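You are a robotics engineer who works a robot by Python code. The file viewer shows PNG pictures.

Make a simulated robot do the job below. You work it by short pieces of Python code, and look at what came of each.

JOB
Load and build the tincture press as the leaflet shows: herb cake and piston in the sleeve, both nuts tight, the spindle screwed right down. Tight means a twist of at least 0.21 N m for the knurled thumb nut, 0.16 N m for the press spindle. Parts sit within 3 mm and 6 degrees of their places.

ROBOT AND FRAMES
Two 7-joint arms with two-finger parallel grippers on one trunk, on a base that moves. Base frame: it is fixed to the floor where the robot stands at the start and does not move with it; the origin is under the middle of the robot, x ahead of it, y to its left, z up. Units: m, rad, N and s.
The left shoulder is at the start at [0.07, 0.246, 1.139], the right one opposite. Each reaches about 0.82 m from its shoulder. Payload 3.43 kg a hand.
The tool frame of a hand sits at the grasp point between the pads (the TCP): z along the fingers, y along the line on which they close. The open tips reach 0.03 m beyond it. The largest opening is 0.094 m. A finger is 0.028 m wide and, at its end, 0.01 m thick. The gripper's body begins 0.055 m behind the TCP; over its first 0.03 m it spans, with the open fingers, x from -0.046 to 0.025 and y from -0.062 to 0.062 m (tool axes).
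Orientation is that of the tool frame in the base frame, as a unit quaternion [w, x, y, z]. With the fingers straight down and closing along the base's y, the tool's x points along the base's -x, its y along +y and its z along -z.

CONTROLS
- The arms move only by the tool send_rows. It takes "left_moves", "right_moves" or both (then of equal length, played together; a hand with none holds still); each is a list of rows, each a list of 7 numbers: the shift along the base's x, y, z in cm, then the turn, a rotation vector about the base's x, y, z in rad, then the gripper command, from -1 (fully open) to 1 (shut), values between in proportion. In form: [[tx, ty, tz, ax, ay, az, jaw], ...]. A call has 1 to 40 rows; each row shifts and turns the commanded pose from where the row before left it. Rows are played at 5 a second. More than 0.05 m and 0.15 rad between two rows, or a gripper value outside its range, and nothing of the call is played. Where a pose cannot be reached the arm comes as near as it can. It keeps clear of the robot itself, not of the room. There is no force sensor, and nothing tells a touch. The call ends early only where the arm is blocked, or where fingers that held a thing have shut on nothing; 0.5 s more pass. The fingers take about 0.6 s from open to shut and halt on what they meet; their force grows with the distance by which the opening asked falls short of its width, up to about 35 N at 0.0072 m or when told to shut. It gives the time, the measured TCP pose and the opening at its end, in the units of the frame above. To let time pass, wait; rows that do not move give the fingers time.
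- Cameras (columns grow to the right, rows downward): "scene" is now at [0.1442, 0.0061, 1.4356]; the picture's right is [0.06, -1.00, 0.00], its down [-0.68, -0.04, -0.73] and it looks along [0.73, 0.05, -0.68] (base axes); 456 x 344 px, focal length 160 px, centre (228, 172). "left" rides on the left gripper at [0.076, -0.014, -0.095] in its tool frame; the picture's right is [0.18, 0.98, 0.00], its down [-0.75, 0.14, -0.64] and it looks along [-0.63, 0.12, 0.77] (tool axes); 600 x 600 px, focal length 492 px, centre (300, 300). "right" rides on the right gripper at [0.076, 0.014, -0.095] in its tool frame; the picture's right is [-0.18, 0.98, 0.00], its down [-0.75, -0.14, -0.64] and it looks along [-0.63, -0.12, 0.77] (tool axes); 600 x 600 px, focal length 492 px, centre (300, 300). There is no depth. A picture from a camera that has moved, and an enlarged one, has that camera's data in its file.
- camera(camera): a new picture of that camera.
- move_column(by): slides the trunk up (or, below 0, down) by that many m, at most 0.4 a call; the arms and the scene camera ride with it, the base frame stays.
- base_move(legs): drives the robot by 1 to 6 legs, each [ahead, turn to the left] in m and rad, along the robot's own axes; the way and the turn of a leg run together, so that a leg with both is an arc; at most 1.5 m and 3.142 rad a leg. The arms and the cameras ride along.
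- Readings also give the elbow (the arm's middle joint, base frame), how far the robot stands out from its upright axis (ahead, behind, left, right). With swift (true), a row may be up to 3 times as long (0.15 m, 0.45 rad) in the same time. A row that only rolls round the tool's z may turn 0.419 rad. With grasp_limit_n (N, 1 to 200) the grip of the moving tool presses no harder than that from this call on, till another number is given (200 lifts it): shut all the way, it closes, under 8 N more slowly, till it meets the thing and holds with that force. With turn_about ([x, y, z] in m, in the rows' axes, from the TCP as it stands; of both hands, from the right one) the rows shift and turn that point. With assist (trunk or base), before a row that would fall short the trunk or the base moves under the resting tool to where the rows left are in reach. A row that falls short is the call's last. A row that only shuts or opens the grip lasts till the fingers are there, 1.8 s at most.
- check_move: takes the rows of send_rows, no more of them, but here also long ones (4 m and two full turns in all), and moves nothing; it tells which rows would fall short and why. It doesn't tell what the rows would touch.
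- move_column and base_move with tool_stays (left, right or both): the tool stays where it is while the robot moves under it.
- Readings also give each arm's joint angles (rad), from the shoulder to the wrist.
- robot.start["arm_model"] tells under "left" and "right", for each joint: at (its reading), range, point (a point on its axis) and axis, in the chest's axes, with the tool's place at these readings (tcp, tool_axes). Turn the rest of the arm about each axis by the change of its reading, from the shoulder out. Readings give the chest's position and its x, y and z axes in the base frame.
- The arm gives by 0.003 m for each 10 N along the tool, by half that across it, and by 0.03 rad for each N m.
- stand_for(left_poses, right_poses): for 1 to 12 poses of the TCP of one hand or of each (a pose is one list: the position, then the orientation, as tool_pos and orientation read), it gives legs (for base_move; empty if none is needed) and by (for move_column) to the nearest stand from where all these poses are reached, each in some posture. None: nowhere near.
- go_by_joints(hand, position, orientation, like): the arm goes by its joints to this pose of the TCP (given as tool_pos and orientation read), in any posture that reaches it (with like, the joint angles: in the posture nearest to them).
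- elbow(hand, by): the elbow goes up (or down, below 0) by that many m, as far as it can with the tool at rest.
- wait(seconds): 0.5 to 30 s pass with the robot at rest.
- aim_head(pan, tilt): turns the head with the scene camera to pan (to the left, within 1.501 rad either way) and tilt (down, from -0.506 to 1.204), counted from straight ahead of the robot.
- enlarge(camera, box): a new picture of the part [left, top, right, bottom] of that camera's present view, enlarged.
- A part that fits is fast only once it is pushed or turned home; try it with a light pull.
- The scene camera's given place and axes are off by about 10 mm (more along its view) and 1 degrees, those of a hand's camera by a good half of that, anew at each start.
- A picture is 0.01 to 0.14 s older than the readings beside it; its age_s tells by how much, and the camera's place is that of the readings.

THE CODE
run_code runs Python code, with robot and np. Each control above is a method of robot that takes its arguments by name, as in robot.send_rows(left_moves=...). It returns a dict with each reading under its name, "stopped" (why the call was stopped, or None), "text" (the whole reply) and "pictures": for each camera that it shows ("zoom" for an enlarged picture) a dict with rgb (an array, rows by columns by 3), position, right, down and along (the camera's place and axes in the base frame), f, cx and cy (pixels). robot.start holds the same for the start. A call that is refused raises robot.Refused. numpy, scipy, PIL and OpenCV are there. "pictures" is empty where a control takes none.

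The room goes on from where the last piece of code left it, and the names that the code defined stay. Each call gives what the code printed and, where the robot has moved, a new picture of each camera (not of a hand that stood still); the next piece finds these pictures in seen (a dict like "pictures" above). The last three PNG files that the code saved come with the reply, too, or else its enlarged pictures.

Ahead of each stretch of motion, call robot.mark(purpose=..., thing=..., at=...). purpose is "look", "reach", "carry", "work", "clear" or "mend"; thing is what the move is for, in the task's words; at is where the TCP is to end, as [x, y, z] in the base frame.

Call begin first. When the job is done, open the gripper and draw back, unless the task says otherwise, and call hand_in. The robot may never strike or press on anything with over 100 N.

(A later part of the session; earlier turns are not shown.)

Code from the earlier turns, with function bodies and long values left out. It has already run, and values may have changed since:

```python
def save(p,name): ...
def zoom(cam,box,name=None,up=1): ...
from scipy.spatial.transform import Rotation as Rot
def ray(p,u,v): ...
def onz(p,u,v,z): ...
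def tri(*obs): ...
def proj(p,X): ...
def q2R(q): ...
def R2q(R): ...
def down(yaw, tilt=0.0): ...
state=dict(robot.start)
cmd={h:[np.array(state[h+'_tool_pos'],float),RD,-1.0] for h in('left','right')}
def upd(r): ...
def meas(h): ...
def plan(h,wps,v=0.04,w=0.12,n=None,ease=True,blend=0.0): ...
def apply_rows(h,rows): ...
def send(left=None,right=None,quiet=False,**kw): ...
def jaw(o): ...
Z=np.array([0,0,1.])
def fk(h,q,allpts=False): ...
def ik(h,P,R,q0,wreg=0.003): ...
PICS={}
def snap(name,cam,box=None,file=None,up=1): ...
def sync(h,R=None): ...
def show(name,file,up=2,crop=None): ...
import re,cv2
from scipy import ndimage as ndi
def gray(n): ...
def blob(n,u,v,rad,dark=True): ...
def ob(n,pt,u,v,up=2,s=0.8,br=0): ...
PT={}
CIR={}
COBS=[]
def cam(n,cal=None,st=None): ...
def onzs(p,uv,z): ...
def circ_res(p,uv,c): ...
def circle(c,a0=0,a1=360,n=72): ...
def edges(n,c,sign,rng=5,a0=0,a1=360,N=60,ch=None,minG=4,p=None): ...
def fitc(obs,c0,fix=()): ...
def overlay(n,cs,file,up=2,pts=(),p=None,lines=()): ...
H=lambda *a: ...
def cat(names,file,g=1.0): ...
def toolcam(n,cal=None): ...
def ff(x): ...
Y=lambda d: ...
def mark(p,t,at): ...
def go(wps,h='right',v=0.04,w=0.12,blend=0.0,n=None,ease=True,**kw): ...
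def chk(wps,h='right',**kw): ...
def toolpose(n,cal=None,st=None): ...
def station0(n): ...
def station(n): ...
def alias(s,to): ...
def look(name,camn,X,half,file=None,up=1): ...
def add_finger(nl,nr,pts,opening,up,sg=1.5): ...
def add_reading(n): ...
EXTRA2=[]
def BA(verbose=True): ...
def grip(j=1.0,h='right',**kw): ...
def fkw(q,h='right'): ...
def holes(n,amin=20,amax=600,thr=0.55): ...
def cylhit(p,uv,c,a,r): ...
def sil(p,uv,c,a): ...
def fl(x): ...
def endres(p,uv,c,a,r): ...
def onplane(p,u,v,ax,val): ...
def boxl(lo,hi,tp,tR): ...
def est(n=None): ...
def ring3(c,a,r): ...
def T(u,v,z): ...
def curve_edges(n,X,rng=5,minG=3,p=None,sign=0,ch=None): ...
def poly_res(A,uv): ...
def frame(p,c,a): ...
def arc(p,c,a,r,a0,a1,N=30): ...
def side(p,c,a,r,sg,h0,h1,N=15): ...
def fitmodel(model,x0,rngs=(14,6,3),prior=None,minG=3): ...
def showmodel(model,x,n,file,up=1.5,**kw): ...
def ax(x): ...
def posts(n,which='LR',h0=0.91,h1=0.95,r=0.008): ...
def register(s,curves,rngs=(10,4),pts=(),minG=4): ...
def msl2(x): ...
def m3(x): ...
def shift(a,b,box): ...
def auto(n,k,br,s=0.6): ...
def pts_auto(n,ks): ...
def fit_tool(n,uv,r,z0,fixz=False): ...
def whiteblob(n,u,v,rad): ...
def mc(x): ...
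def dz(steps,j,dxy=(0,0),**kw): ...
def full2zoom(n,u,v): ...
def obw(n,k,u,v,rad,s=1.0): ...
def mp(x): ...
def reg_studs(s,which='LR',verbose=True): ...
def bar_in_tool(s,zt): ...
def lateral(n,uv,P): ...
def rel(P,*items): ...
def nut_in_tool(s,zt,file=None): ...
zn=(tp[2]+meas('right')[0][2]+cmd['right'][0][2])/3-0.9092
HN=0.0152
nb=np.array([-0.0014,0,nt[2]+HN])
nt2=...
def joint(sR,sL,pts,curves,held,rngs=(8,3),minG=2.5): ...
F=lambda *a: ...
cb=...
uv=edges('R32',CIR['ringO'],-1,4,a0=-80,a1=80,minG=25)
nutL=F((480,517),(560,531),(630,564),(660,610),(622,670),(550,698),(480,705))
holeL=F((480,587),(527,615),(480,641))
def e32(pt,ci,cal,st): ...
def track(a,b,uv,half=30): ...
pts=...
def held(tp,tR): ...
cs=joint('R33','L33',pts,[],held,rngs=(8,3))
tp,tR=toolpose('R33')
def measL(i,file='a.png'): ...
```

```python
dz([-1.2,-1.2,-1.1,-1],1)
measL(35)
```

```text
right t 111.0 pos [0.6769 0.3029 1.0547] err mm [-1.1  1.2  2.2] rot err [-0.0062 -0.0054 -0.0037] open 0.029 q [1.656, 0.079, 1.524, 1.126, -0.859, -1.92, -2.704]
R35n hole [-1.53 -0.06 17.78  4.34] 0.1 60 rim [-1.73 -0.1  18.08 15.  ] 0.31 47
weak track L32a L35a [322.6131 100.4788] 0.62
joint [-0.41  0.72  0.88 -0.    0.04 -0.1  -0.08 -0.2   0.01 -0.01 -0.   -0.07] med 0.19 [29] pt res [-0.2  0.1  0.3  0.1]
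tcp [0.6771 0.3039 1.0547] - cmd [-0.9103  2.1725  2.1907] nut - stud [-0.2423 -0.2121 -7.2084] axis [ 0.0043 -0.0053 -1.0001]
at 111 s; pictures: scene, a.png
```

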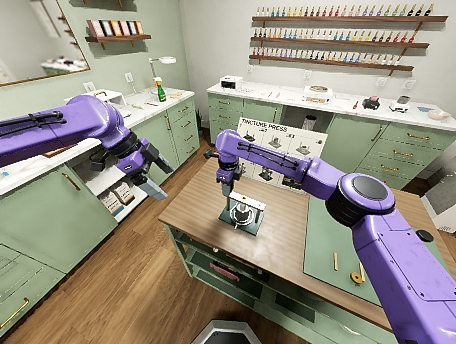

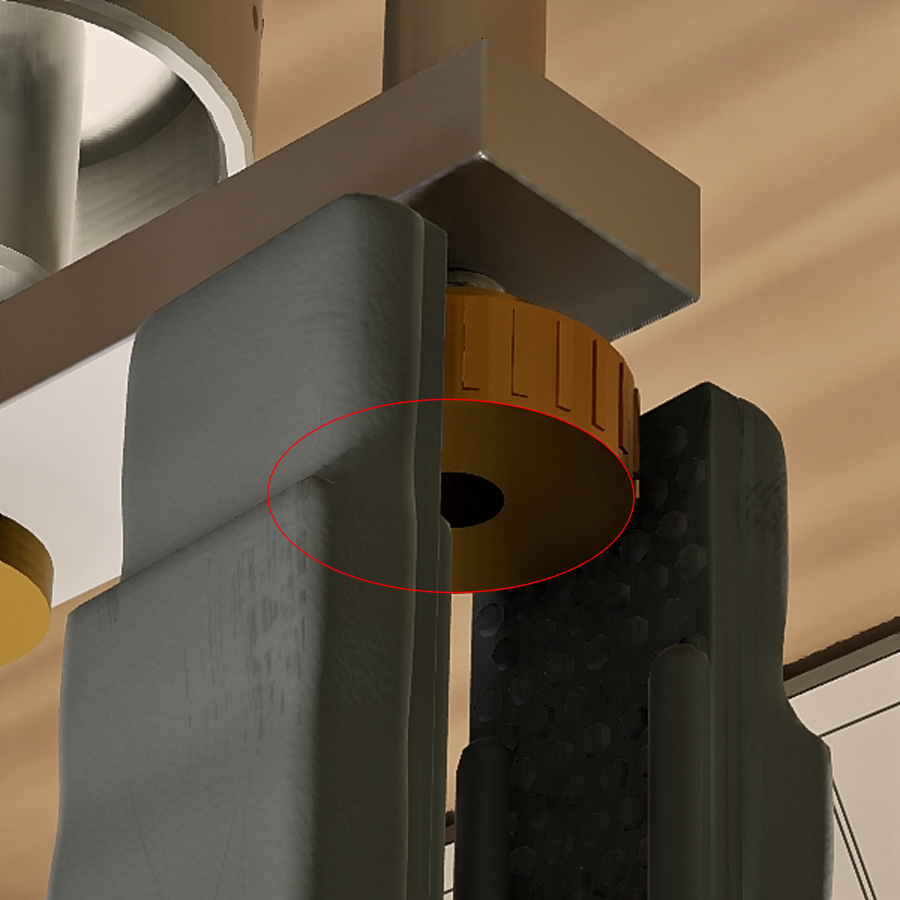

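```python
def roll_rows(ang,j,off=(0,0,0),dzt=0.0,step=0.3,ease=True):
    """ang>0: clockwise seen from above; off: the part's axis in the tool frame"""
    n=max(1,int(np.ceil(abs(ang)/step+(1 if ease else 0))));wt=np.ones(n)
    if ease and n>2:wt[0]=wt[-1]=0.5
    wt/=wt.sum();R=cmd['right'][1];o=np.array([off[0],off[1],0]);rows=[]
    for f in wt:
        R2=Rot.from_rotvec([0,0,-ang*f])*R;d=(R.apply(o)-R2.apply(o))*100;R=R2
        rows.append([float(d[0]),float(d[1]),float(dzt*100*f),0,0,float(-ang*f),float(j)])
    return rows
def yawof(R): 
    x=-(R.as_matrix() if isinstance(R,Rot) else R)[:,0];return np.arctan2(x[1],x[0])
def roll(rows,**kw):
    try: r=send(right=rows,**kw)
    except robot.Refused as e:
        print('refused:',e);r=send(right=rows,swift=True,**kw)
    print([l for l in r['text'].split('\n') if 'allow' in l or 'right_elbow' in l],'yaw',np.degrees(yawof(cmd['right'][1])).round(1));return r
mark('work','knurled thumb nut',PT['studL']+Z*0.0207)
roll(roll_rows(np.radians(135),1,nb,dzt=-0.0005,step=0.28))
nut_in_tool('R36',zn,'b.png');look('L36a','left',PT['studL']+Z*0.003,50,'a.png',1.5);print(toolpose('R36')[0])
```

```text
right t 113.6 pos [0.6783 0.3024 1.0543] err mm [-1.4  2.6  2.3] rot err [0.0028 0.0035 0.0007] open 0.0285 q [1.937, 0.019, 1.087, 1.145, -0.557, -1.58, -0.585]
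['right_elbow: [0.6826, -0.0307, 1.3098]', "right joints allow a turn about the tool's z of: [3.316, -2.793]"] yaw 155.0
R36n hole [-1.57 -0.09 17.78  4.35] 0.11 50 rim [-1.55 -0.09 17.78 15.  ] 0.22 42
[0.6777 0.3013 1.0544]
at 114 s; pictures: scene, right, b.png, a.png
```

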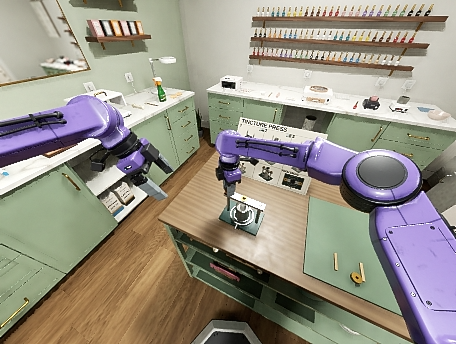

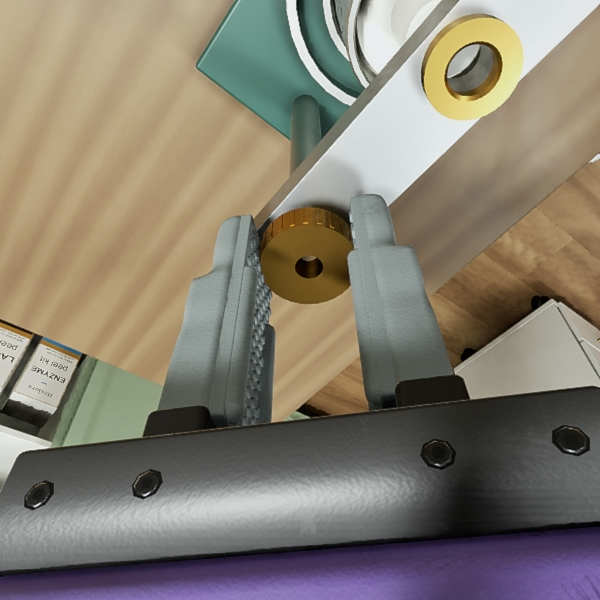

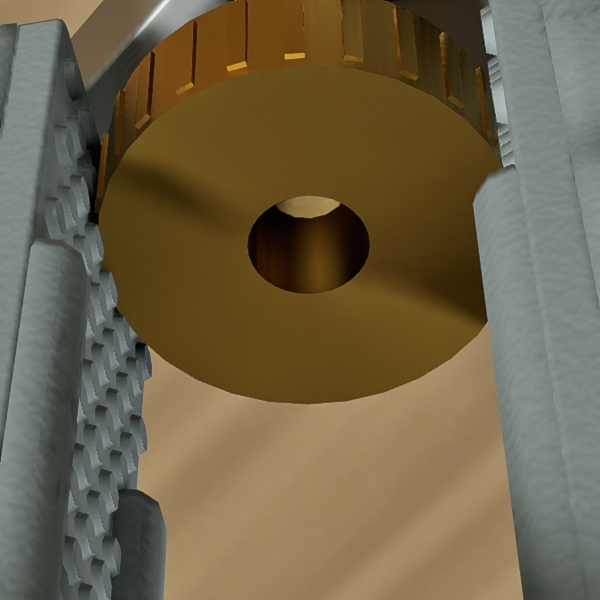

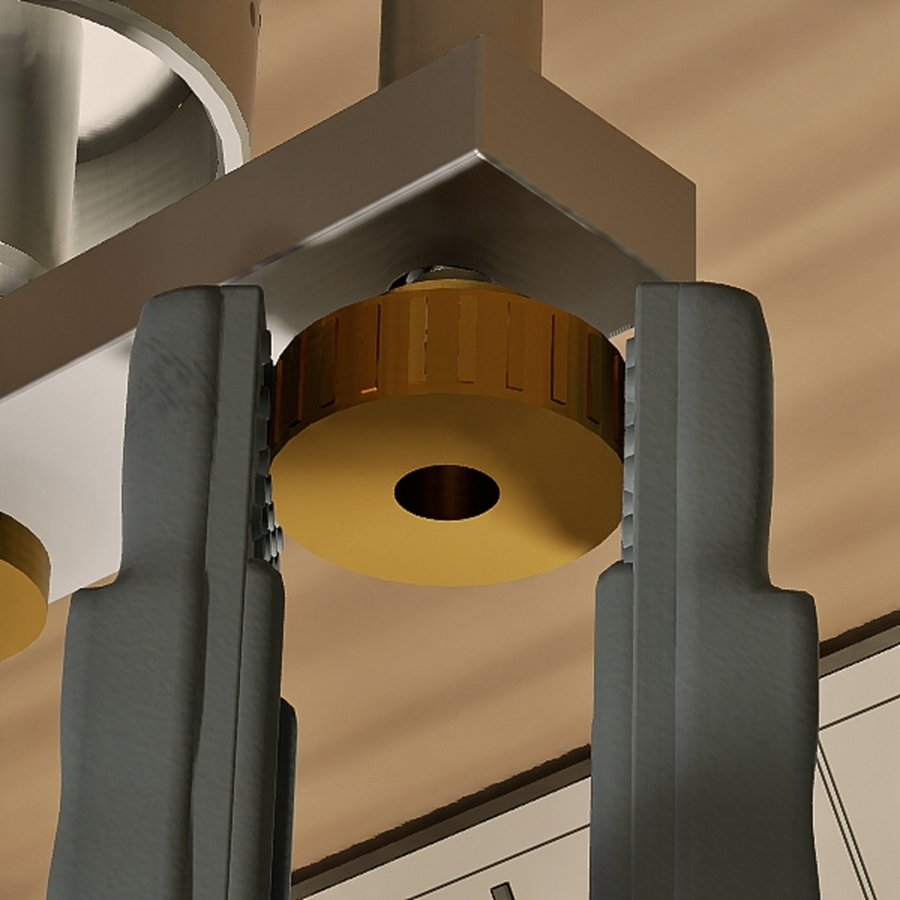

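```python
def stud_depth(s,c,lo=-0.002,hi=0.009):
    n=s+'n';p=toolcam(n);g=ndi.gaussian_filter(np.asarray(PICS[n]['rgb']).astype(float)[...,2],0.8);ds=np.arange(lo,hi,0.00002);sc=[]
    for d in ds:
        v=[]
        for r_ in(0.0028,0.0031):
            A=proj(p,arc(p,c+[0,0,d],Z,r_,150,210,15));v.append(ndi.map_coordinates(g,[A[:,1]-.5,A[:,0]-.5],order=1).mean())
        sc.append(v[0]-v[1])
    i=int(np.argmax(sc));return round(ds[i]*1000,2),round(sc[i],1)
def nutzL(s,k):
    """height of the nut's top over the crossbar from the left camera, by the hole's centre"""
    n=s+'a';P=PT['stud'+k].copy();P[2]=meas('right')[0][2]-zn;u,v=proj(cam(n),P);uv=blob(n,u,v,45);return lateral(n,uv,P)
print('depth before',stud_depth('R36',np.array([-0.00157,-0.00009,zn])))
roll(roll_rows(3.2,1,nb,dzt=-0.0004,step=0.36))
c=nut_in_tool('R37',zn,'b.png');print('depth',stud_depth('R37',c));look('L37a','left',PT['studL']+Z*0.003,50,'a.png',1.5);print(toolpose('R37')[0])
```

```text
depth before (np.float64(7.42), np.float64(66.2))
right t 116.2 pos [0.6757 0.3021 1.054 ] err mm [-1.5  1.   2.4] rot err [-0.0015 -0.0058  0.0019] open 0.0285 q [2.222, -0.255, 0.557, 1.138, 0.033, -1.312, 2.241]
['right_elbow: [0.6071, -0.0023, 1.364]', "right joints allow a turn about the tool's z of: [0.524, -5.934]"] yaw -28.3
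R37n hole [-1.6  -0.07 17.78  4.33] 0.07 50 rim [-1.53 -0.04 17.68 15.  ] 0.26 48
depth (np.float64(6.76), np.float64(61.1))
[0.6769 0.3035 1.0534]
at 116 s; pictures: scene, right, b.png, a.png
```

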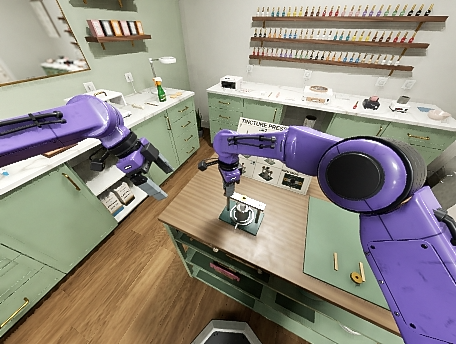

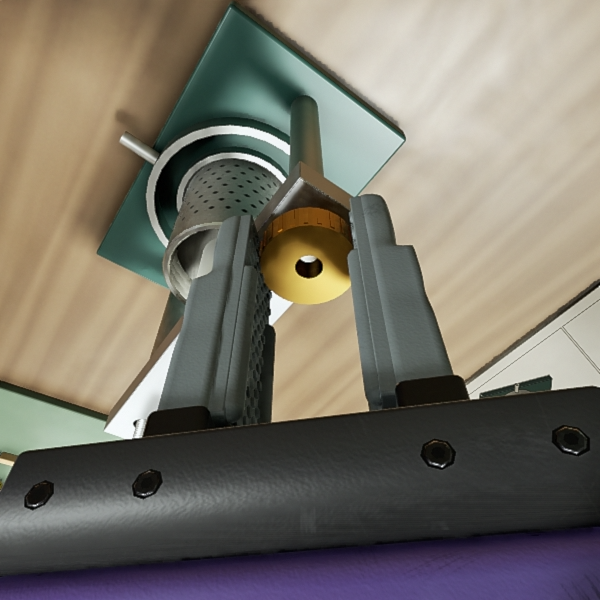

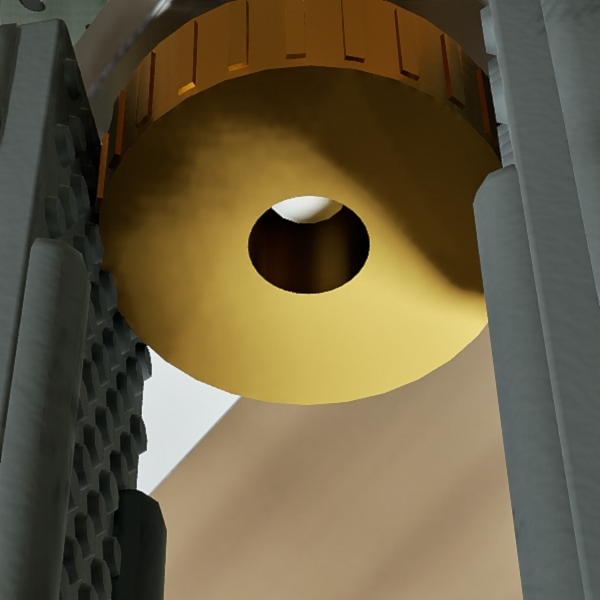

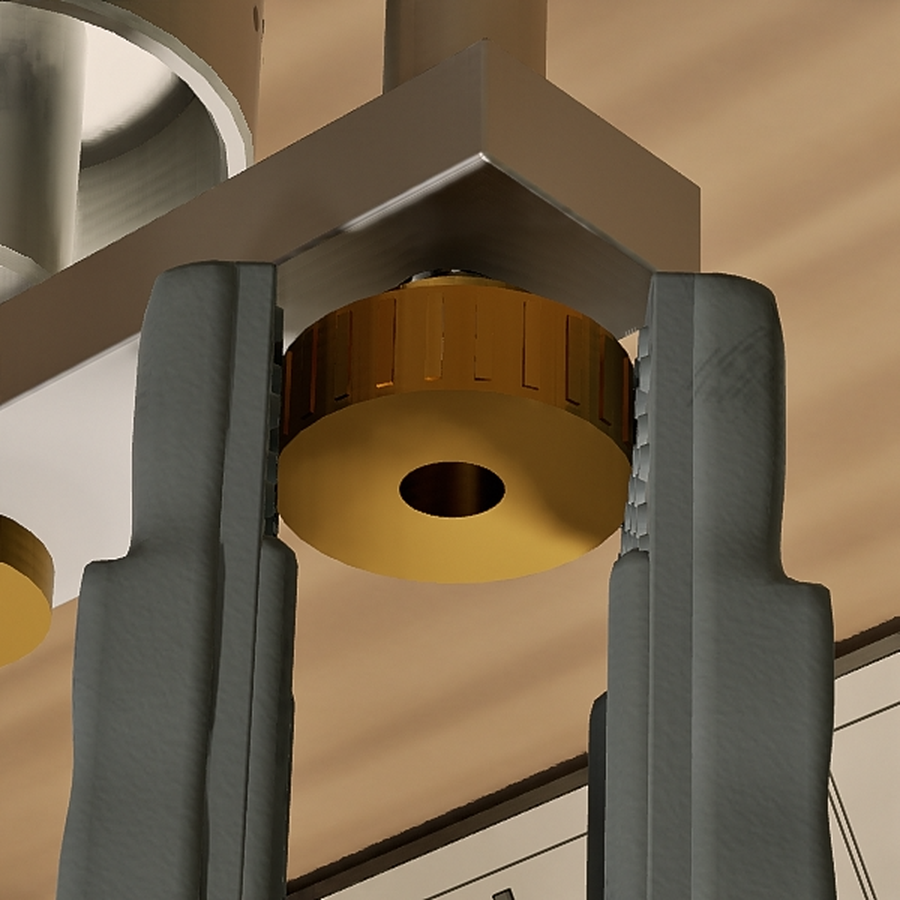

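```python
jo=jaw(0.041)
def allow(r=None):
    return state["right joints allow a turn about the tool's z of"]
def windback(ang,shift=(0,0,0),j=None):
    j=jo if j is None else j;s=np.array(shift)*100
    rows=[[0,0,float(s[2]),0,0,0,j],[float(s[0]),float(s[1]),0,0,0,0,j]]+roll_rows(-ang,j,step=0.40)
    return roll(rows)
d=np.array([0.6785,0.3008,0])-cmd['right'][0];d[2]=0.002;print(d)
windback(5.8,d)
c=nut_in_tool('R38',zn,'b.png');print('depth',stud_depth('R38',c));look('L38a','left',PT['studL']+Z*0.003,50,'a.png',1.5);print(toolpose('R38')[0],allow())
```

```text
[ 0.0013 -0.0003  0.002 ]
right t 120.4 pos [0.6776 0.3036 1.0527] err mm [-0.9  2.8 -0.9] rot err [-0.0036 -0.0026 -0.0003] open 0.0407 q [1.564, 0.08, 1.653, 1.129, -0.942, -2.018, -2.897]
['right_elbow: [0.7009, -0.0304, 1.2206]', "right joints allow a turn about the tool's z of: [6.283, -0.349]"] yaw -56.0
R38n hole [-2.37 -0.91 17.78  4.37] 0.08 57 rim [ 0.03 -0.45 14.97 15.  ] 0.44 40
depth (np.float64(6.8), np.float64(14.2))
[0.6771 0.3042 1.054 ] [6.283, -0.349]
at 120 s; pictures: scene, right, b.png, a.png
```

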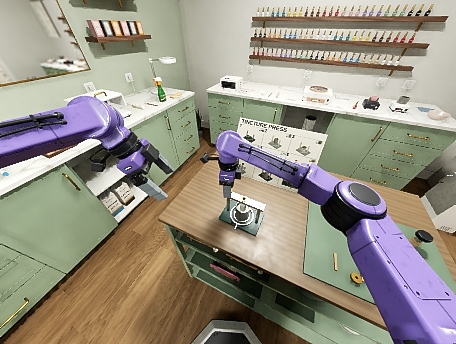

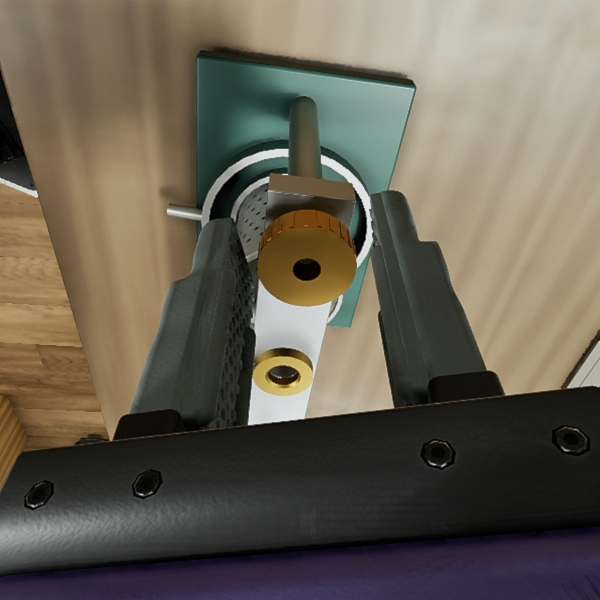

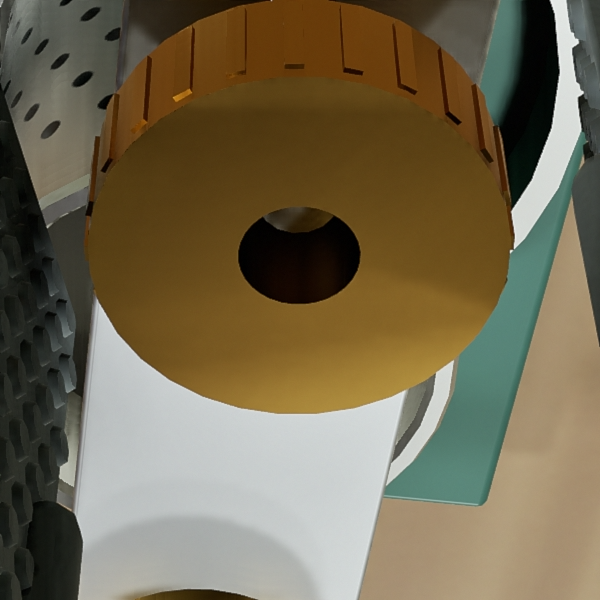

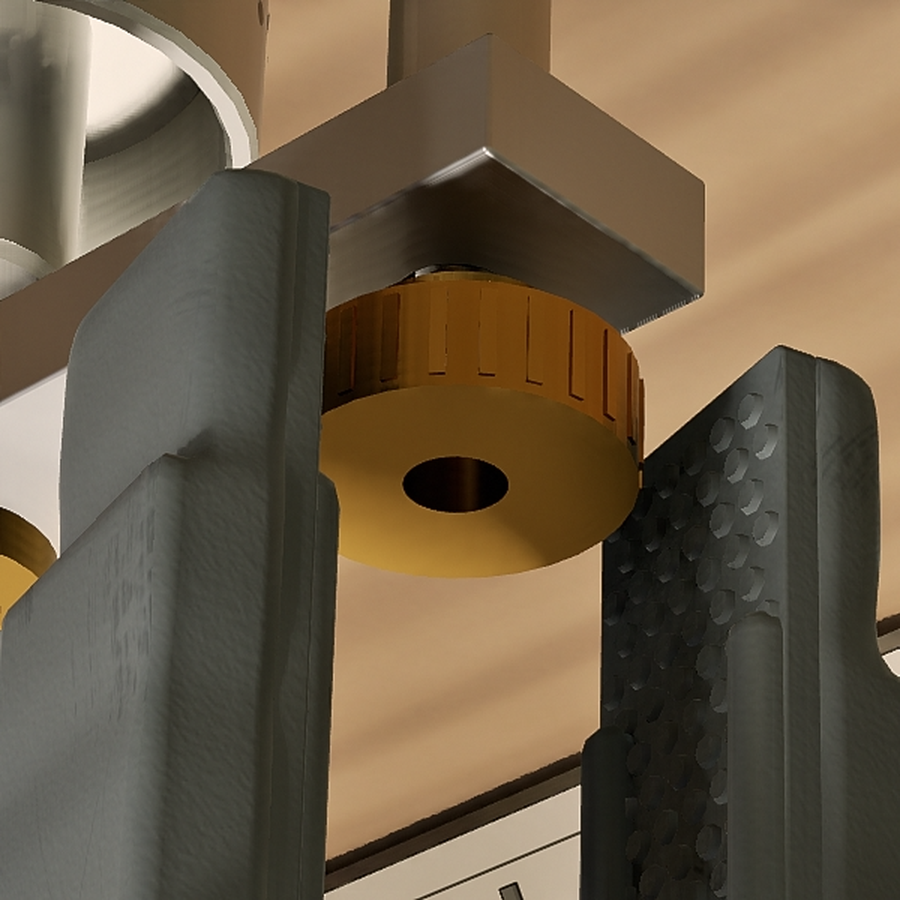

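```python
def press_check(s):
    if s not in PICS:snap(s,'left')
    print('leaflet',shift('L30',s,(350,300,440,450)),'plate',shift('L30',s,(325,45,435,115)),'bench edge',shift('L30',s,(90,10,230,160)))
def stroke(ang,pre=(0,0,0),post=(0,0),off=(0,0),j=1.0,**kw):
    s=np.array(pre)*100
    first=[[float(s[0]),float(s[1]),float(s[2]),0,0,0,jaw(0.035)],[0,0,0,0,0,0,j]]
    rows=roll_rows(ang,j,off,dzt=-0.00125*ang/(2*np.pi),step=0.36)
    for r_ in rows[:2]:r_[0]+=post[0]*50;r_[1]+=post[1]*50
    return roll(first+rows,**kw)
stroke(6.1,pre=(0.0004,-0.0015,-0.0003),post=(-0.0003,0.0012),off=(-0.0004,0))
c=nut_in_tool('R39',zn,'b.png');print('depth',stud_depth('R39',c));look('L39a','left',PT['studL']+Z*0.003,50,'a.png',1.5);print(toolpose('R39')[0],allow());press_check('L39')
```

```text
right t 125.2 pos [0.6759 0.3035 1.0516] err mm [-2.6  3.  -0.5] rot err [-0.0011  0.0026 -0.0045] open 0.0285 q [2.238, -0.293, 0.497, 1.131, 0.12, -1.304, 2.498]
['right_elbow: [0.5978, -0.0016, 1.3649]', "right joints allow a turn about the tool's z of: [0.349, -6.283]"] yaw -45.5
R39n hole [-2.42 -0.19 17.78  4.37] 0.09 49 rim [-1.49 -0.03 16.56 15.  ] 0.28 43
depth (np.float64(5.52), np.float64(47.0))
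[0.6776 0.3033 1.0521] [0.349, -6.283]
leaflet [ 2.01 -2.41] plate [0.04 1.28] bench edge [-0.03  0.97]
at 125 s; pictures: scene, right, b.png, a.png
```

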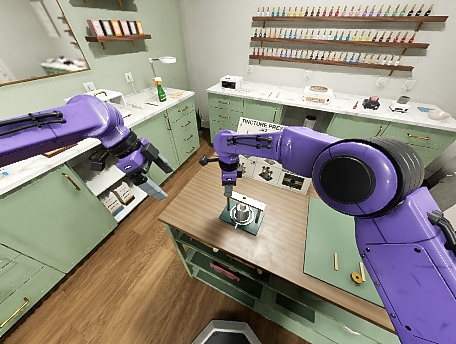

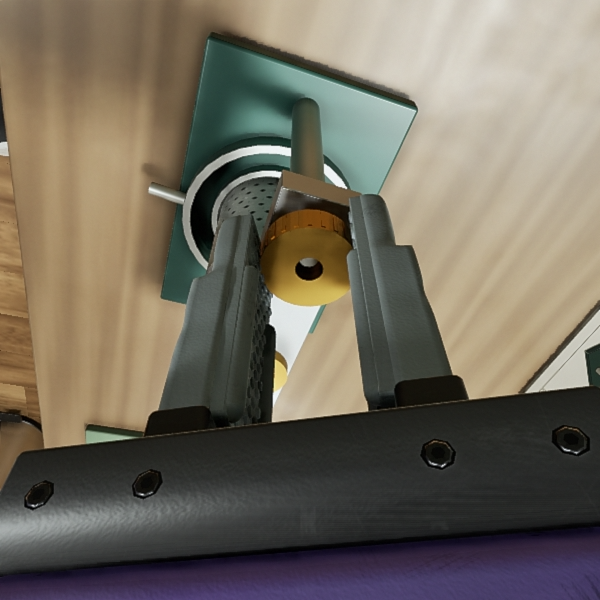

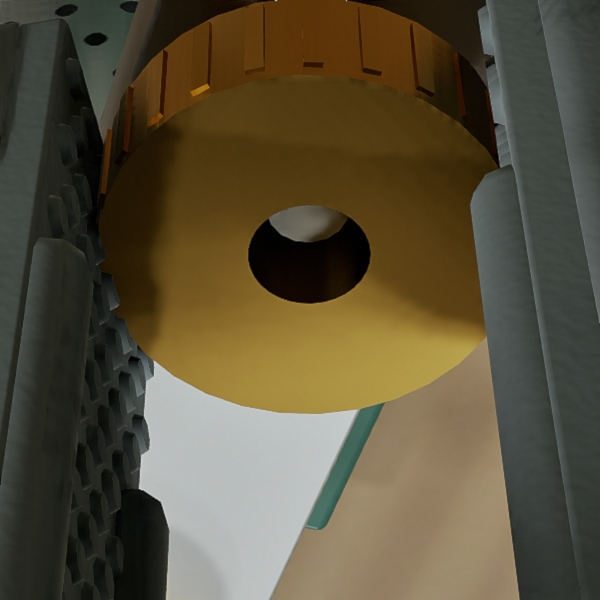

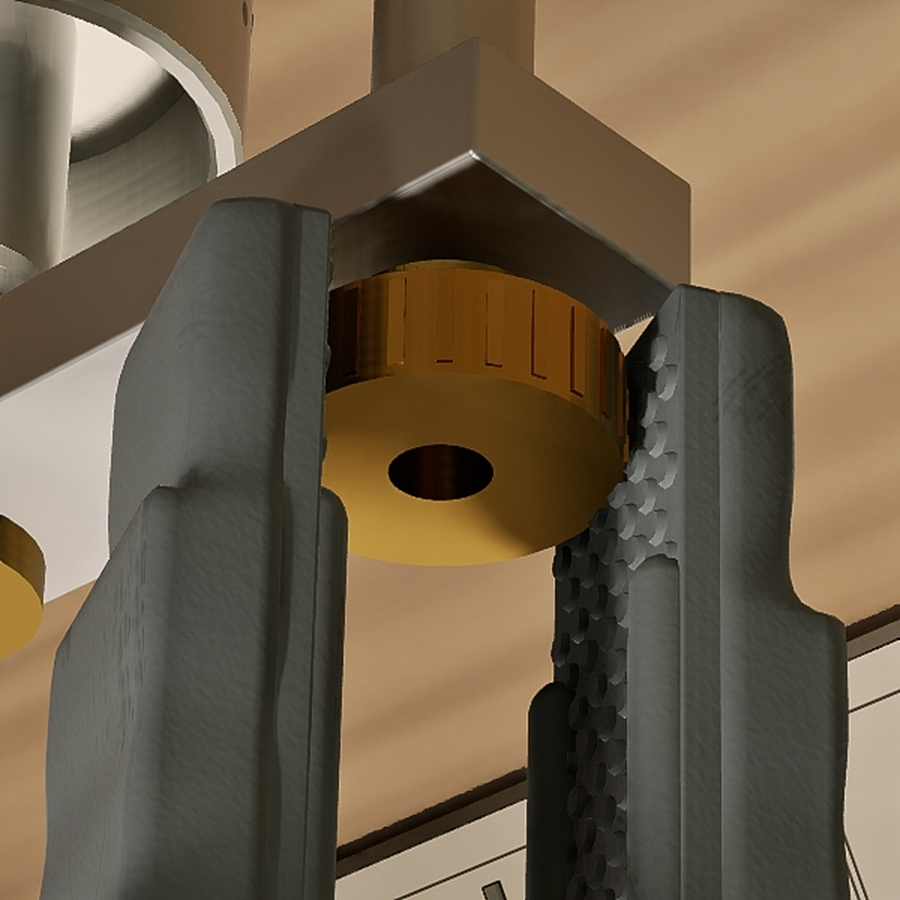

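```python
def nut_state(s,k,file=None):
    if s not in PICS:snap(s,'right')
    c=nut_in_tool(s,zn,file);d,q=stud_depth(s,c)
    zt=(toolpose(s)[0][2]+meas('right')[0][2])/2-(PT['stud'+k][2]+d/1000);o=toolcam(s)['position'];c2=o+(c-o)*(zt-o[2])/(c[2]-o[2])
    p=toolcam(s+'n');ang=np.radians(np.linspace(-50,50,400));g=gray(s+'n');v=0
    for h in(0.003,0.0045,0.006):
        A=proj(p,c+np.stack([0.0152*np.cos(ang+0.17),0.0152*np.sin(ang+0.17),0*ang+h],1));v=v+ndi.map_coordinates(g,[A[:,1]-.5,A[:,0]-.5],order=1)
    print('  depth',d,q,'nut in tool',(c2*1000).round(1),'twist',round(((yawof(toolpose(s)[1])-yawof(cmd['right'][1])+np.pi)%(2*np.pi))-np.pi,4));return c2,d
windback(6.1,(0,-0.0008,0.0006))
c,d=nut_state('R40','L')
e=cmd['right'][1].apply([0,c[1],0])
stroke(6.1,pre=(e[0],e[1],0),post=(-0.0005,0.0015),off=(c[0],0),grasp_limit_n=16)
c,d=nut_state('R41','L','b.png');look('L41a','left',PT['studL']+Z*0.003,50,'a.png',1.5);print(cmd['right'][0])
```

```text
right t 129.9 pos [0.6793 0.3021 1.0528] err mm [0.8 2.4 0.1] rot err [-0.0046 -0.0044  0.0014] open 0.0416 q [1.56, 0.091, 1.665, 1.141, -0.942, -2.033, -2.887]
['right_elbow: [0.7052, -0.0287, 1.219]', "right joints allow a turn about the tool's z of: [6.283, -0.349]"] yaw -56.0
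R40n hole [ 0.91 -0.38 17.78  4.34] 0.09 60 rim [ 3.31  0.02 15.04 15.  ] 0.57 38
  depth 5.56 10.4 nut in tool [ 0.5 -0.4 18.3] twist -0.0013
right t 135.2 pos [0.6779 0.3017 1.0499] err mm [ 0.1  0.7 -1.6] rot err [-0.0026 -0.0011 -0.009 ] open 0.0295 q [2.234, -0.278, 0.518, 1.143, 0.082, -1.297, 2.517]
['right_elbow: [0.6024, 0.0015, 1.367]', "right joints allow a turn about the tool's z of: [0.349, -6.283]"] yaw -45.5
R41n hole [ 0.33 -0.11 17.78  4.36] 0.1 60 rim [ 0.75 -0.04 17.22 15.  ] 0.2 41
  depth 4.3 64.7 nut in tool [ 0.6 -0.1 17.4] twist -0.0075
[0.6778 0.301  1.0515]
at 135 s; pictures: scene, b.png, a.png
```

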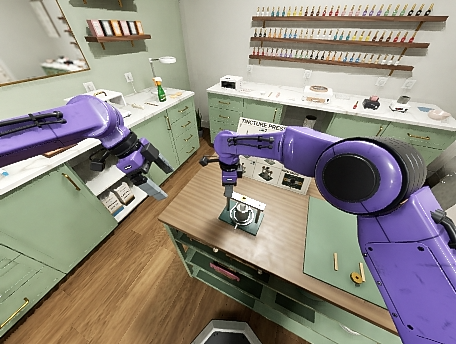

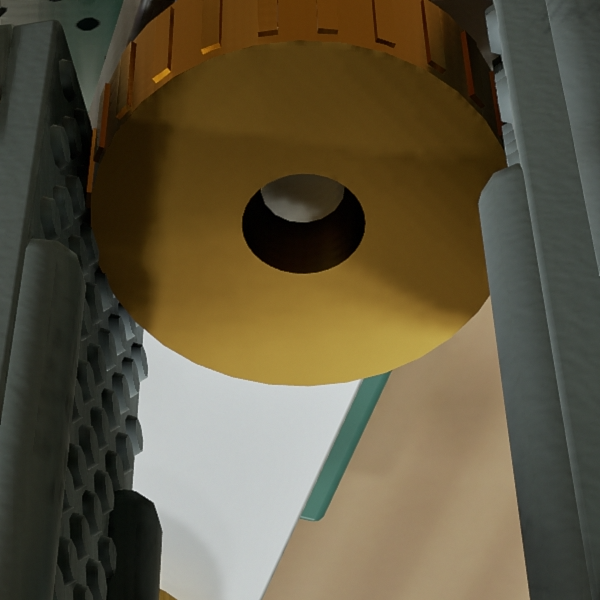

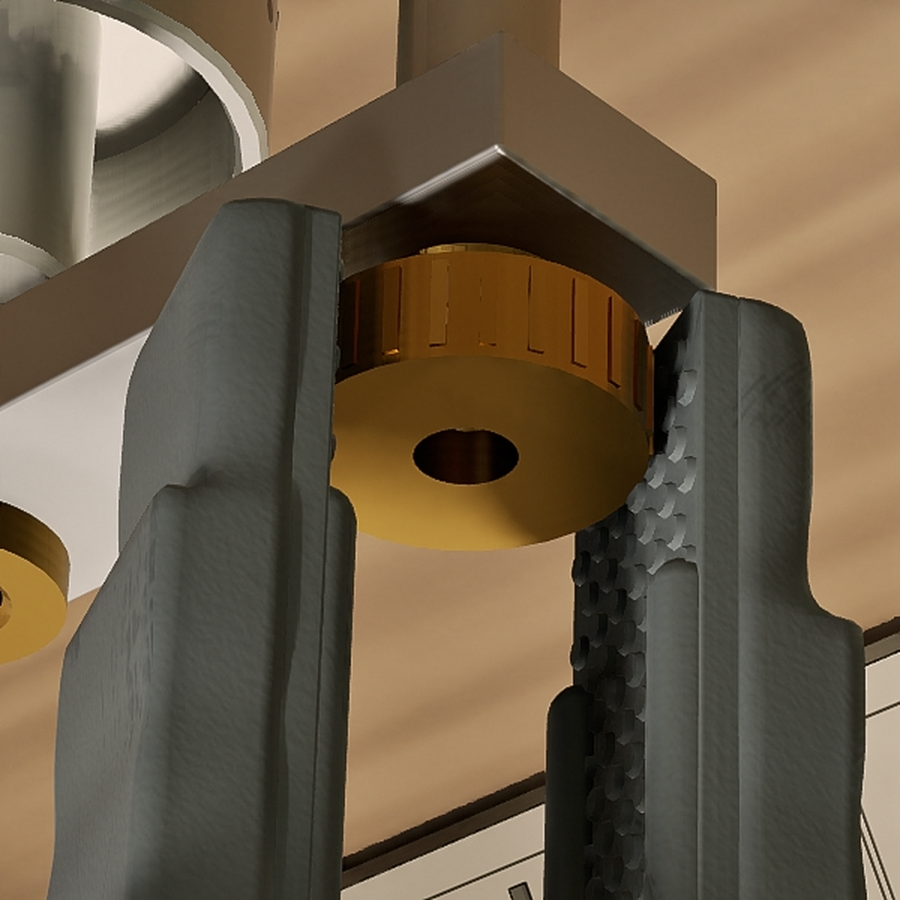

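```python
def knurl_phase(s,c,N=None):
    p=toolcam(s+'n');ang=np.radians(np.linspace(-45,45,600))+0.17;g=gray(s+'n');v=0
    for h in np.linspace(0.002,0.0045,8):
        A=proj(p,c+np.stack([0.0151*np.cos(ang),0.0151*np.sin(ang),0*ang+h],1));v=v+ndi.map_coordinates(g,[A[:,1]-.5,A[:,0]-.5],order=1,mode='nearest')
    v=np.log(v+5);e=np.abs(ndi.gaussian_filter1d(v,2,order=1));return ang,e
def knurl_tops(s,c):
    p=toolcam(s+'n');ang=np.radians(np.linspace(-45,45,600))+0.17;g=gray(s+'n')
    f=lambda h,r:ndi.map_coordinates(g,(proj(p,c+np.stack([r*np.cos(ang),r*np.sin(ang),0*ang+h],1))-.5).T[::-1],order=1,mode='nearest')
    e=np.max([np.abs(np.log(f(h,0.0152)+5)-np.log(f(h+0.0012,0.0152)+5)) for h in np.linspace(0.0007,0.0014,6)],0)
    z=((e-e.mean())*np.exp(24j*ang)).mean();return round(np.degrees(np.angle(z))/24,2),round(abs(z)/e.std(),2)
for s,cc in(('R32',[-1.47,-.03,17.78]),('R35',[-1.53,-.06,17.78]),('R36',[-1.57,-.09,17.78]),('R37',[-1.6,-.07,17.78])):print(s,knurl_tops(s,np.array(cc)/1000))
windback(6.1,(0.0002,-0.0008,0.0))
c,d=nut_state('R42','L');k0=knurl_tops('R42',c);print(k0)
e=cmd['right'][1].apply([0,c[1],0]);offn=(c[0],0)
stroke(3.6,pre=(e[0],e[1],0),post=(-0.0004,0.001),off=offn)
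c,d=nut_state('R43','L');print(knurl_tops('R43',c));look('L43a','left',PT['studL']+Z*0.003,50,'a.png',1.5);cat(['R42n','R43n'],'b.png');press_check('L43')
```

```text
R32 (np.float64(6.29), np.float64(0.49))
R35 (np.float64(6.45), np.float64(0.49))
R36 (np.float64(6.76), np.float64(0.48))
R37 (np.float64(6.89), np.float64(0.54))
right t 139.9 pos [0.6772 0.301  1.0509] err mm [-0.8  0.8 -0.6] rot err [-0.0027 -0.0008  0.0014] open 0.0412 q [1.56, 0.091, 1.656, 1.145, -0.944, -2.018, -2.894]
['right_elbow: [0.7047, -0.0312, 1.2179]', "right joints allow a turn about the tool's z of: [6.283, -0.349]"] yaw -56.0
R42n hole [-0.59  0.47 17.78  4.37] 0.1 60 rim [ 1.8   0.83 14.95 15.  ] 0.43 39
  depth 4.34 17.7 nut in tool [-0.5  0.5 17.6] twist 0.0025
(np.float64(6.65), np.float64(0.49))
right t 143.5 pos [0.6773 0.3028 1.0497] err mm [-1.   2.2 -1.1] rot err [ 0.0058 -0.0024 -0.0057] open 0.0285 q [1.97, -0.005, 1.025, 1.148, -0.515, -1.525, 0.387]
['right_elbow: [0.6749, -0.0246, 1.3154]', "right joints allow a turn about the tool's z of: [2.793, -3.84]"] yaw 97.7
R43n hole [-0.97 -0.13 17.78  4.36] 0.11 46 rim [-0.92 -0.13 17.72 15.  ] 0.3 49
  depth 3.64 29.5 nut in tool [-0.3 -0.  16.8] twist -0.0063
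(np.float64(0.78), np.float64(0.55))
leaflet [0.93 1.49] plate [0.02 0.68] bench edge [-0.1   0.74]
at 144 s; pictures: scene, right, a.png, b.png
```

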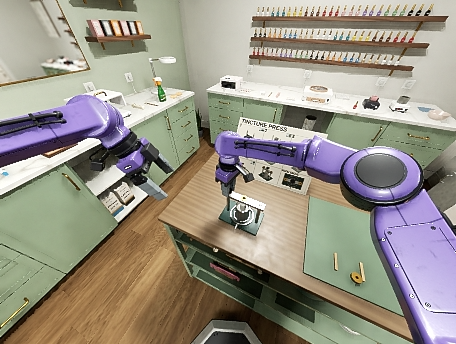

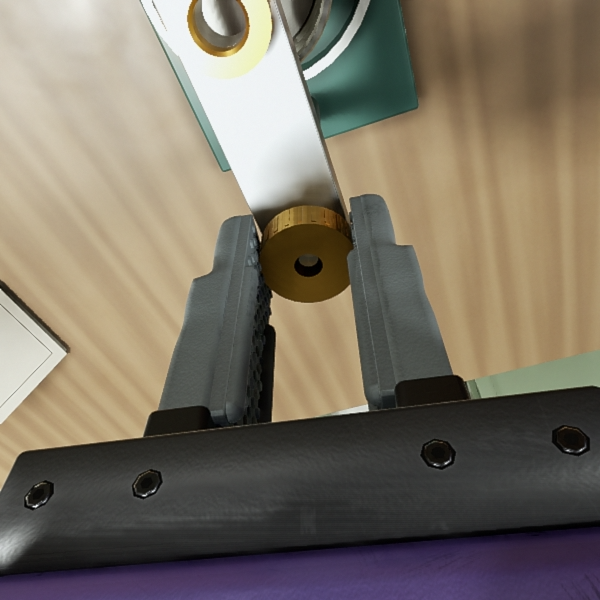

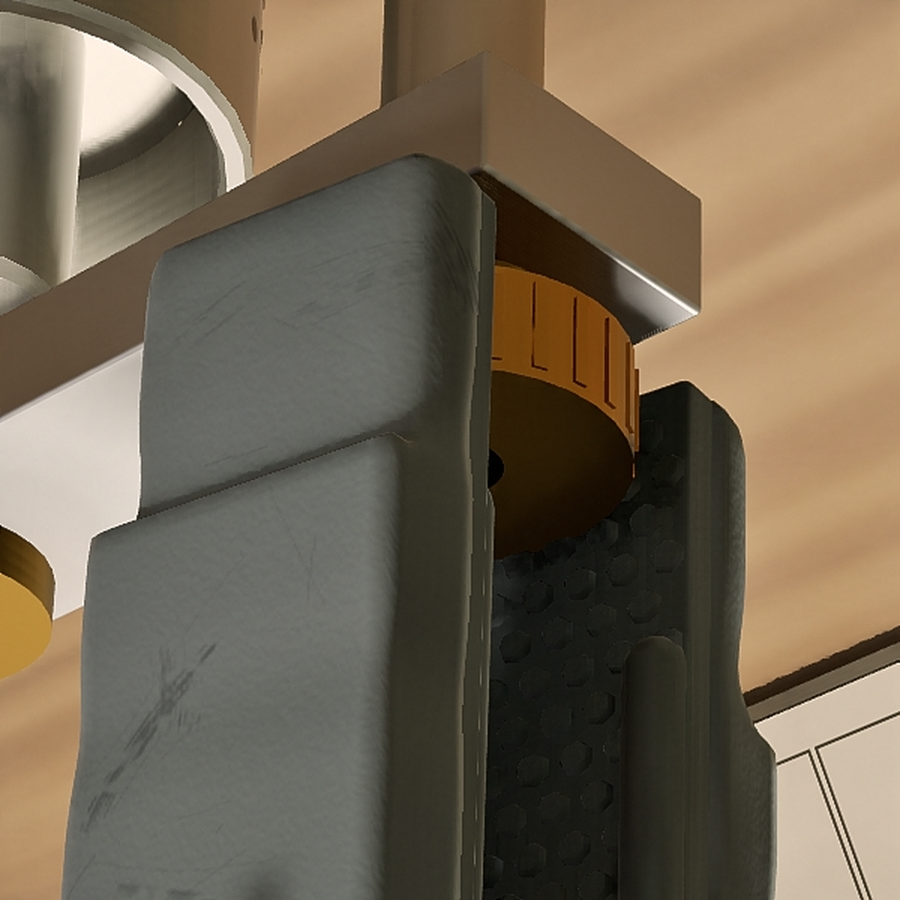

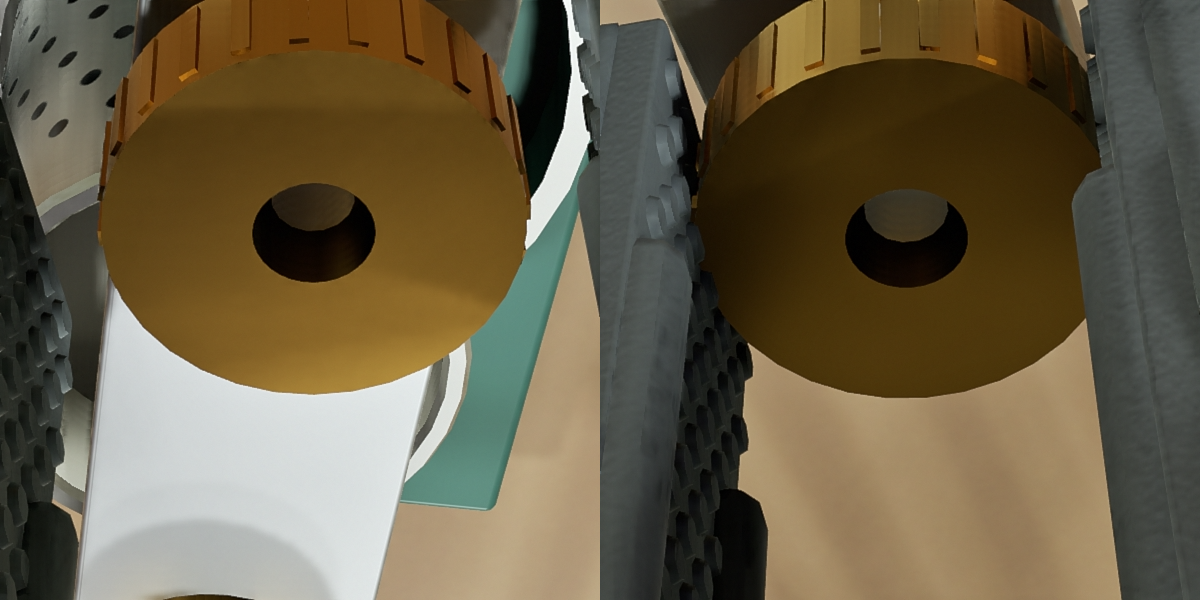

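```python
roll(roll_rows(2.5,1,offn,dzt=-0.0003,step=0.25),grasp_limit_n=16)
c,d=nut_state('R44','L');print(knurl_tops('R44',c));look('L44a','left',PT['studL']+Z*0.003,50,'a.png',1.5);cat(['R43n','R44n'],'b.png');press_check('L44')
```

```text
right t 146.3 pos [0.6773 0.303  1.0492] err mm [-0.6  1.6 -1.3] rot err [ 0.0008  0.0018 -0.0045] open 0.0285 q [2.232, -0.278, 0.518, 1.143, 0.086, -1.293, 2.512]
['right_elbow: [0.6018, 0.0016, 1.3669]', "right joints allow a turn about the tool's z of: [0.349, -6.283]"] yaw -45.5
R44n hole [-0.95 -0.11 17.78  4.36] 0.1 57 rim [-0.56 -0.04 17.25 15.  ] 0.24 41
  depth 3.08 97.8 nut in tool [-0.7 -0.1 17.5] twist -0.0049
(np.float64(1.06), np.float64(0.5))
leaflet [ 1.19 -0.48] plate [-0.47  1.02] bench edge [-0.28  0.56]
at 146 s; pictures: scene, right, a.png, b.png
```

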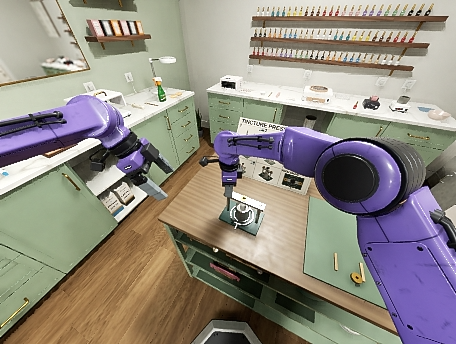

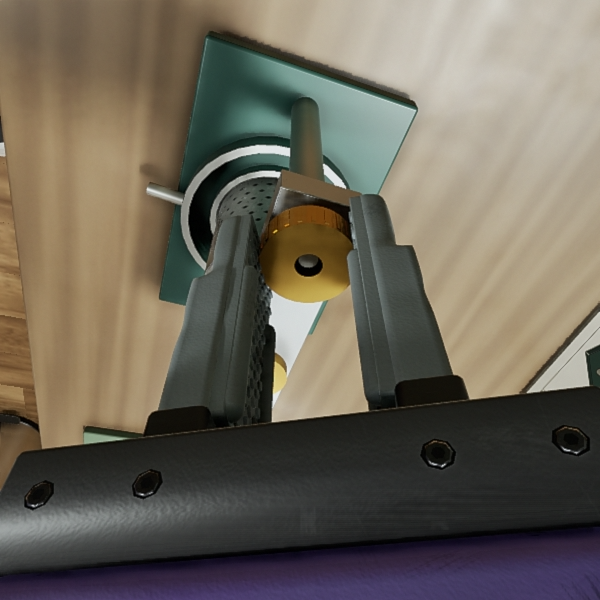

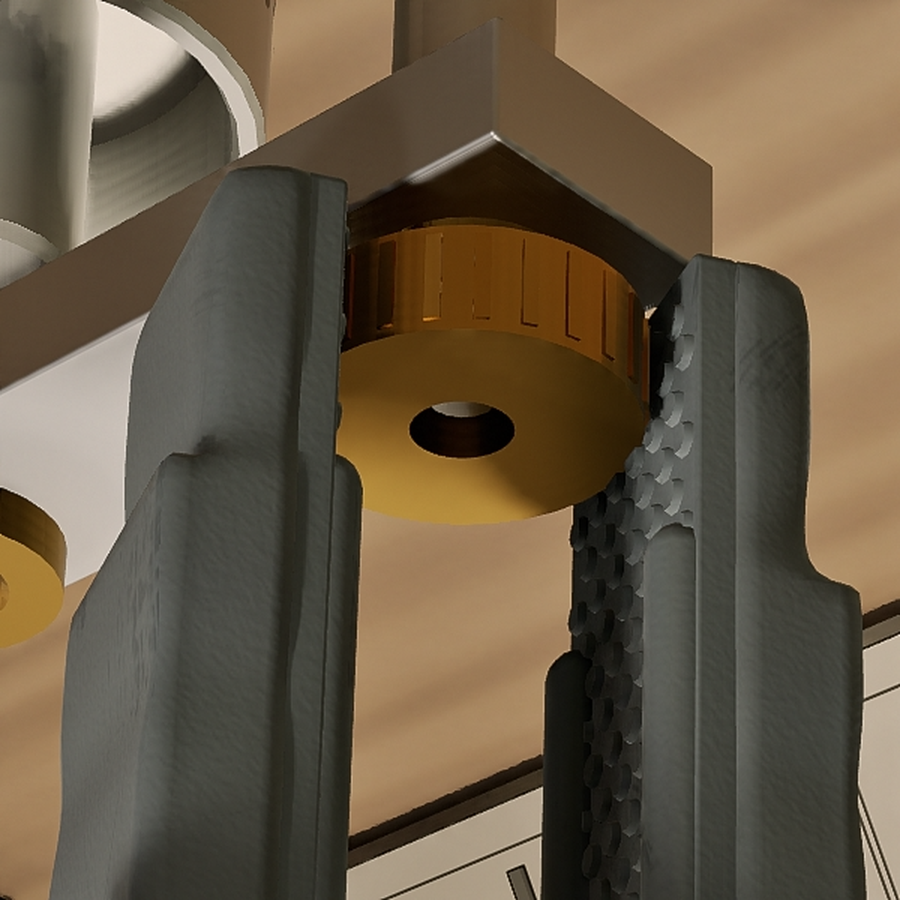

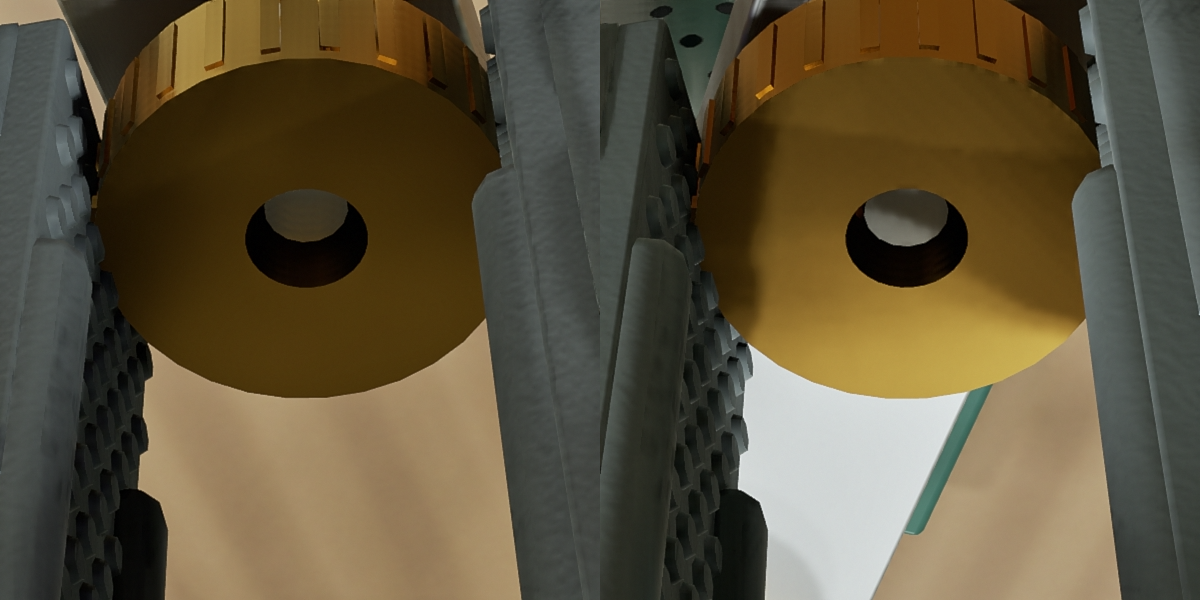

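```python
windback(4.3,(0.0004,-0.0005,0.0003))
grip(1.0,grasp_limit_n=16)
c,d=nut_state('R45','L');k0=knurl_tops('R45',c);print(k0);offn=(c[0],0)
idx=46;tot=0;hist=[]
for a in(1.0,0.4,0.4,0.4,0.4,0.4,0.4):
    roll(roll_rows(a,1,offn,dzt=-0.0001*a,step=0.15),grasp_limit_n=16);tot+=a
    s='R%d'%idx;idx+=1;c,d=nut_state(s,'L');k=knurl_tops(s,c);print('  total',round(tot,2),'phase',k);hist.append(s)
    if abs((k[0]-k0[0]+7.5)%15-7.5)>1.2:break
cat(['R45n',hist[-1]+'n'],'b.png');look('L%da'%idx,'left',PT['studL']+Z*0.003,50,'a.png',1.5);press_check('L%d'%idx);idx+=1
```

```text
right t 150.0 pos [0.6778 0.3025 1.0496] err mm [-0.5  1.6 -1.2] rot err [-0.0039 -0.0007  0.0005] open 0.0406 q [1.742, 0.079, 1.381, 1.138, -0.778, -1.796, -1.223]
['right_elbow: [0.6999, -0.0328, 1.2602]', "right joints allow a turn about the tool's z of: [4.712, -2.094]"] yaw -159.2
right t 151.0 pos [0.6778 0.3032 1.0493] err mm [-0.5  2.3 -1.5] rot err [-0.0043  0.0012  0.0005] open 0.0291 q [1.744, 0.079, 1.379, 1.138, -0.778, -1.792, -1.223]
R45n hole [-1.34 -0.11 17.78  4.33] 0.12 46 rim [-0.91 -0.04 17.18 15.  ] 0.28 50
  depth 4.04 110.3 nut in tool [-0.7 -0.  16.9] twist -0.0001
(np.float64(6.56), np.float64(0.43))
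right t 153.2 pos [0.6778 0.3027 1.0485] err mm [-0.4  2.5 -2.2] rot err [ 0.0038  0.0051 -0.0027] open 0.0289 q [1.873, 0.045, 1.176, 1.147, -0.637, -1.635, -0.328]
['right_elbow: [0.689, -0.0301, 1.2959]', "right joints allow a turn about the tool's z of: [3.665, -2.967]"] yaw 143.5
R46n hole [-1.34 -0.11 17.78  4.36] 0.08 42 rim [-1.17 -0.08 17.57 15.  ] 0.27 46
  depth 2.94 35.8 nut in tool [-0.8 -0.  17.1] twist -0.0021
  total 1.0 phase (np.float64(6.85), np.float64(0.43))
right t 154.4 pos [0.6775 0.3027 1.0486] err mm [-0.5  2.6 -2.1] rot err [0.002  0.0035 0.0035] open 0.0289 q [1.922, 0.024, 1.103, 1.15, -0.579, -1.58, 0.026]
['right_elbow: [0.6847, -0.0262, 1.3067]', "right joints allow a turn about the tool's z of: [3.316, -3.491]"] yaw 120.6
R47n hole [-1.07 -0.1  17.78  4.35] 0.1 46 rim [-1.05 -0.1  17.77 15.  ] 0.24 42
  depth 2.88 35.7 nut in tool [-0.7 -0.  17.2] twist 0.0021
  total 1.4 phase (np.float64(2.05), np.float64(0.39))
leaflet [0.47 1.03] plate [-0.69  0.99] bench edge [-0.15  0.16]
at 154 s; pictures: scene, right, b.png, a.png
```

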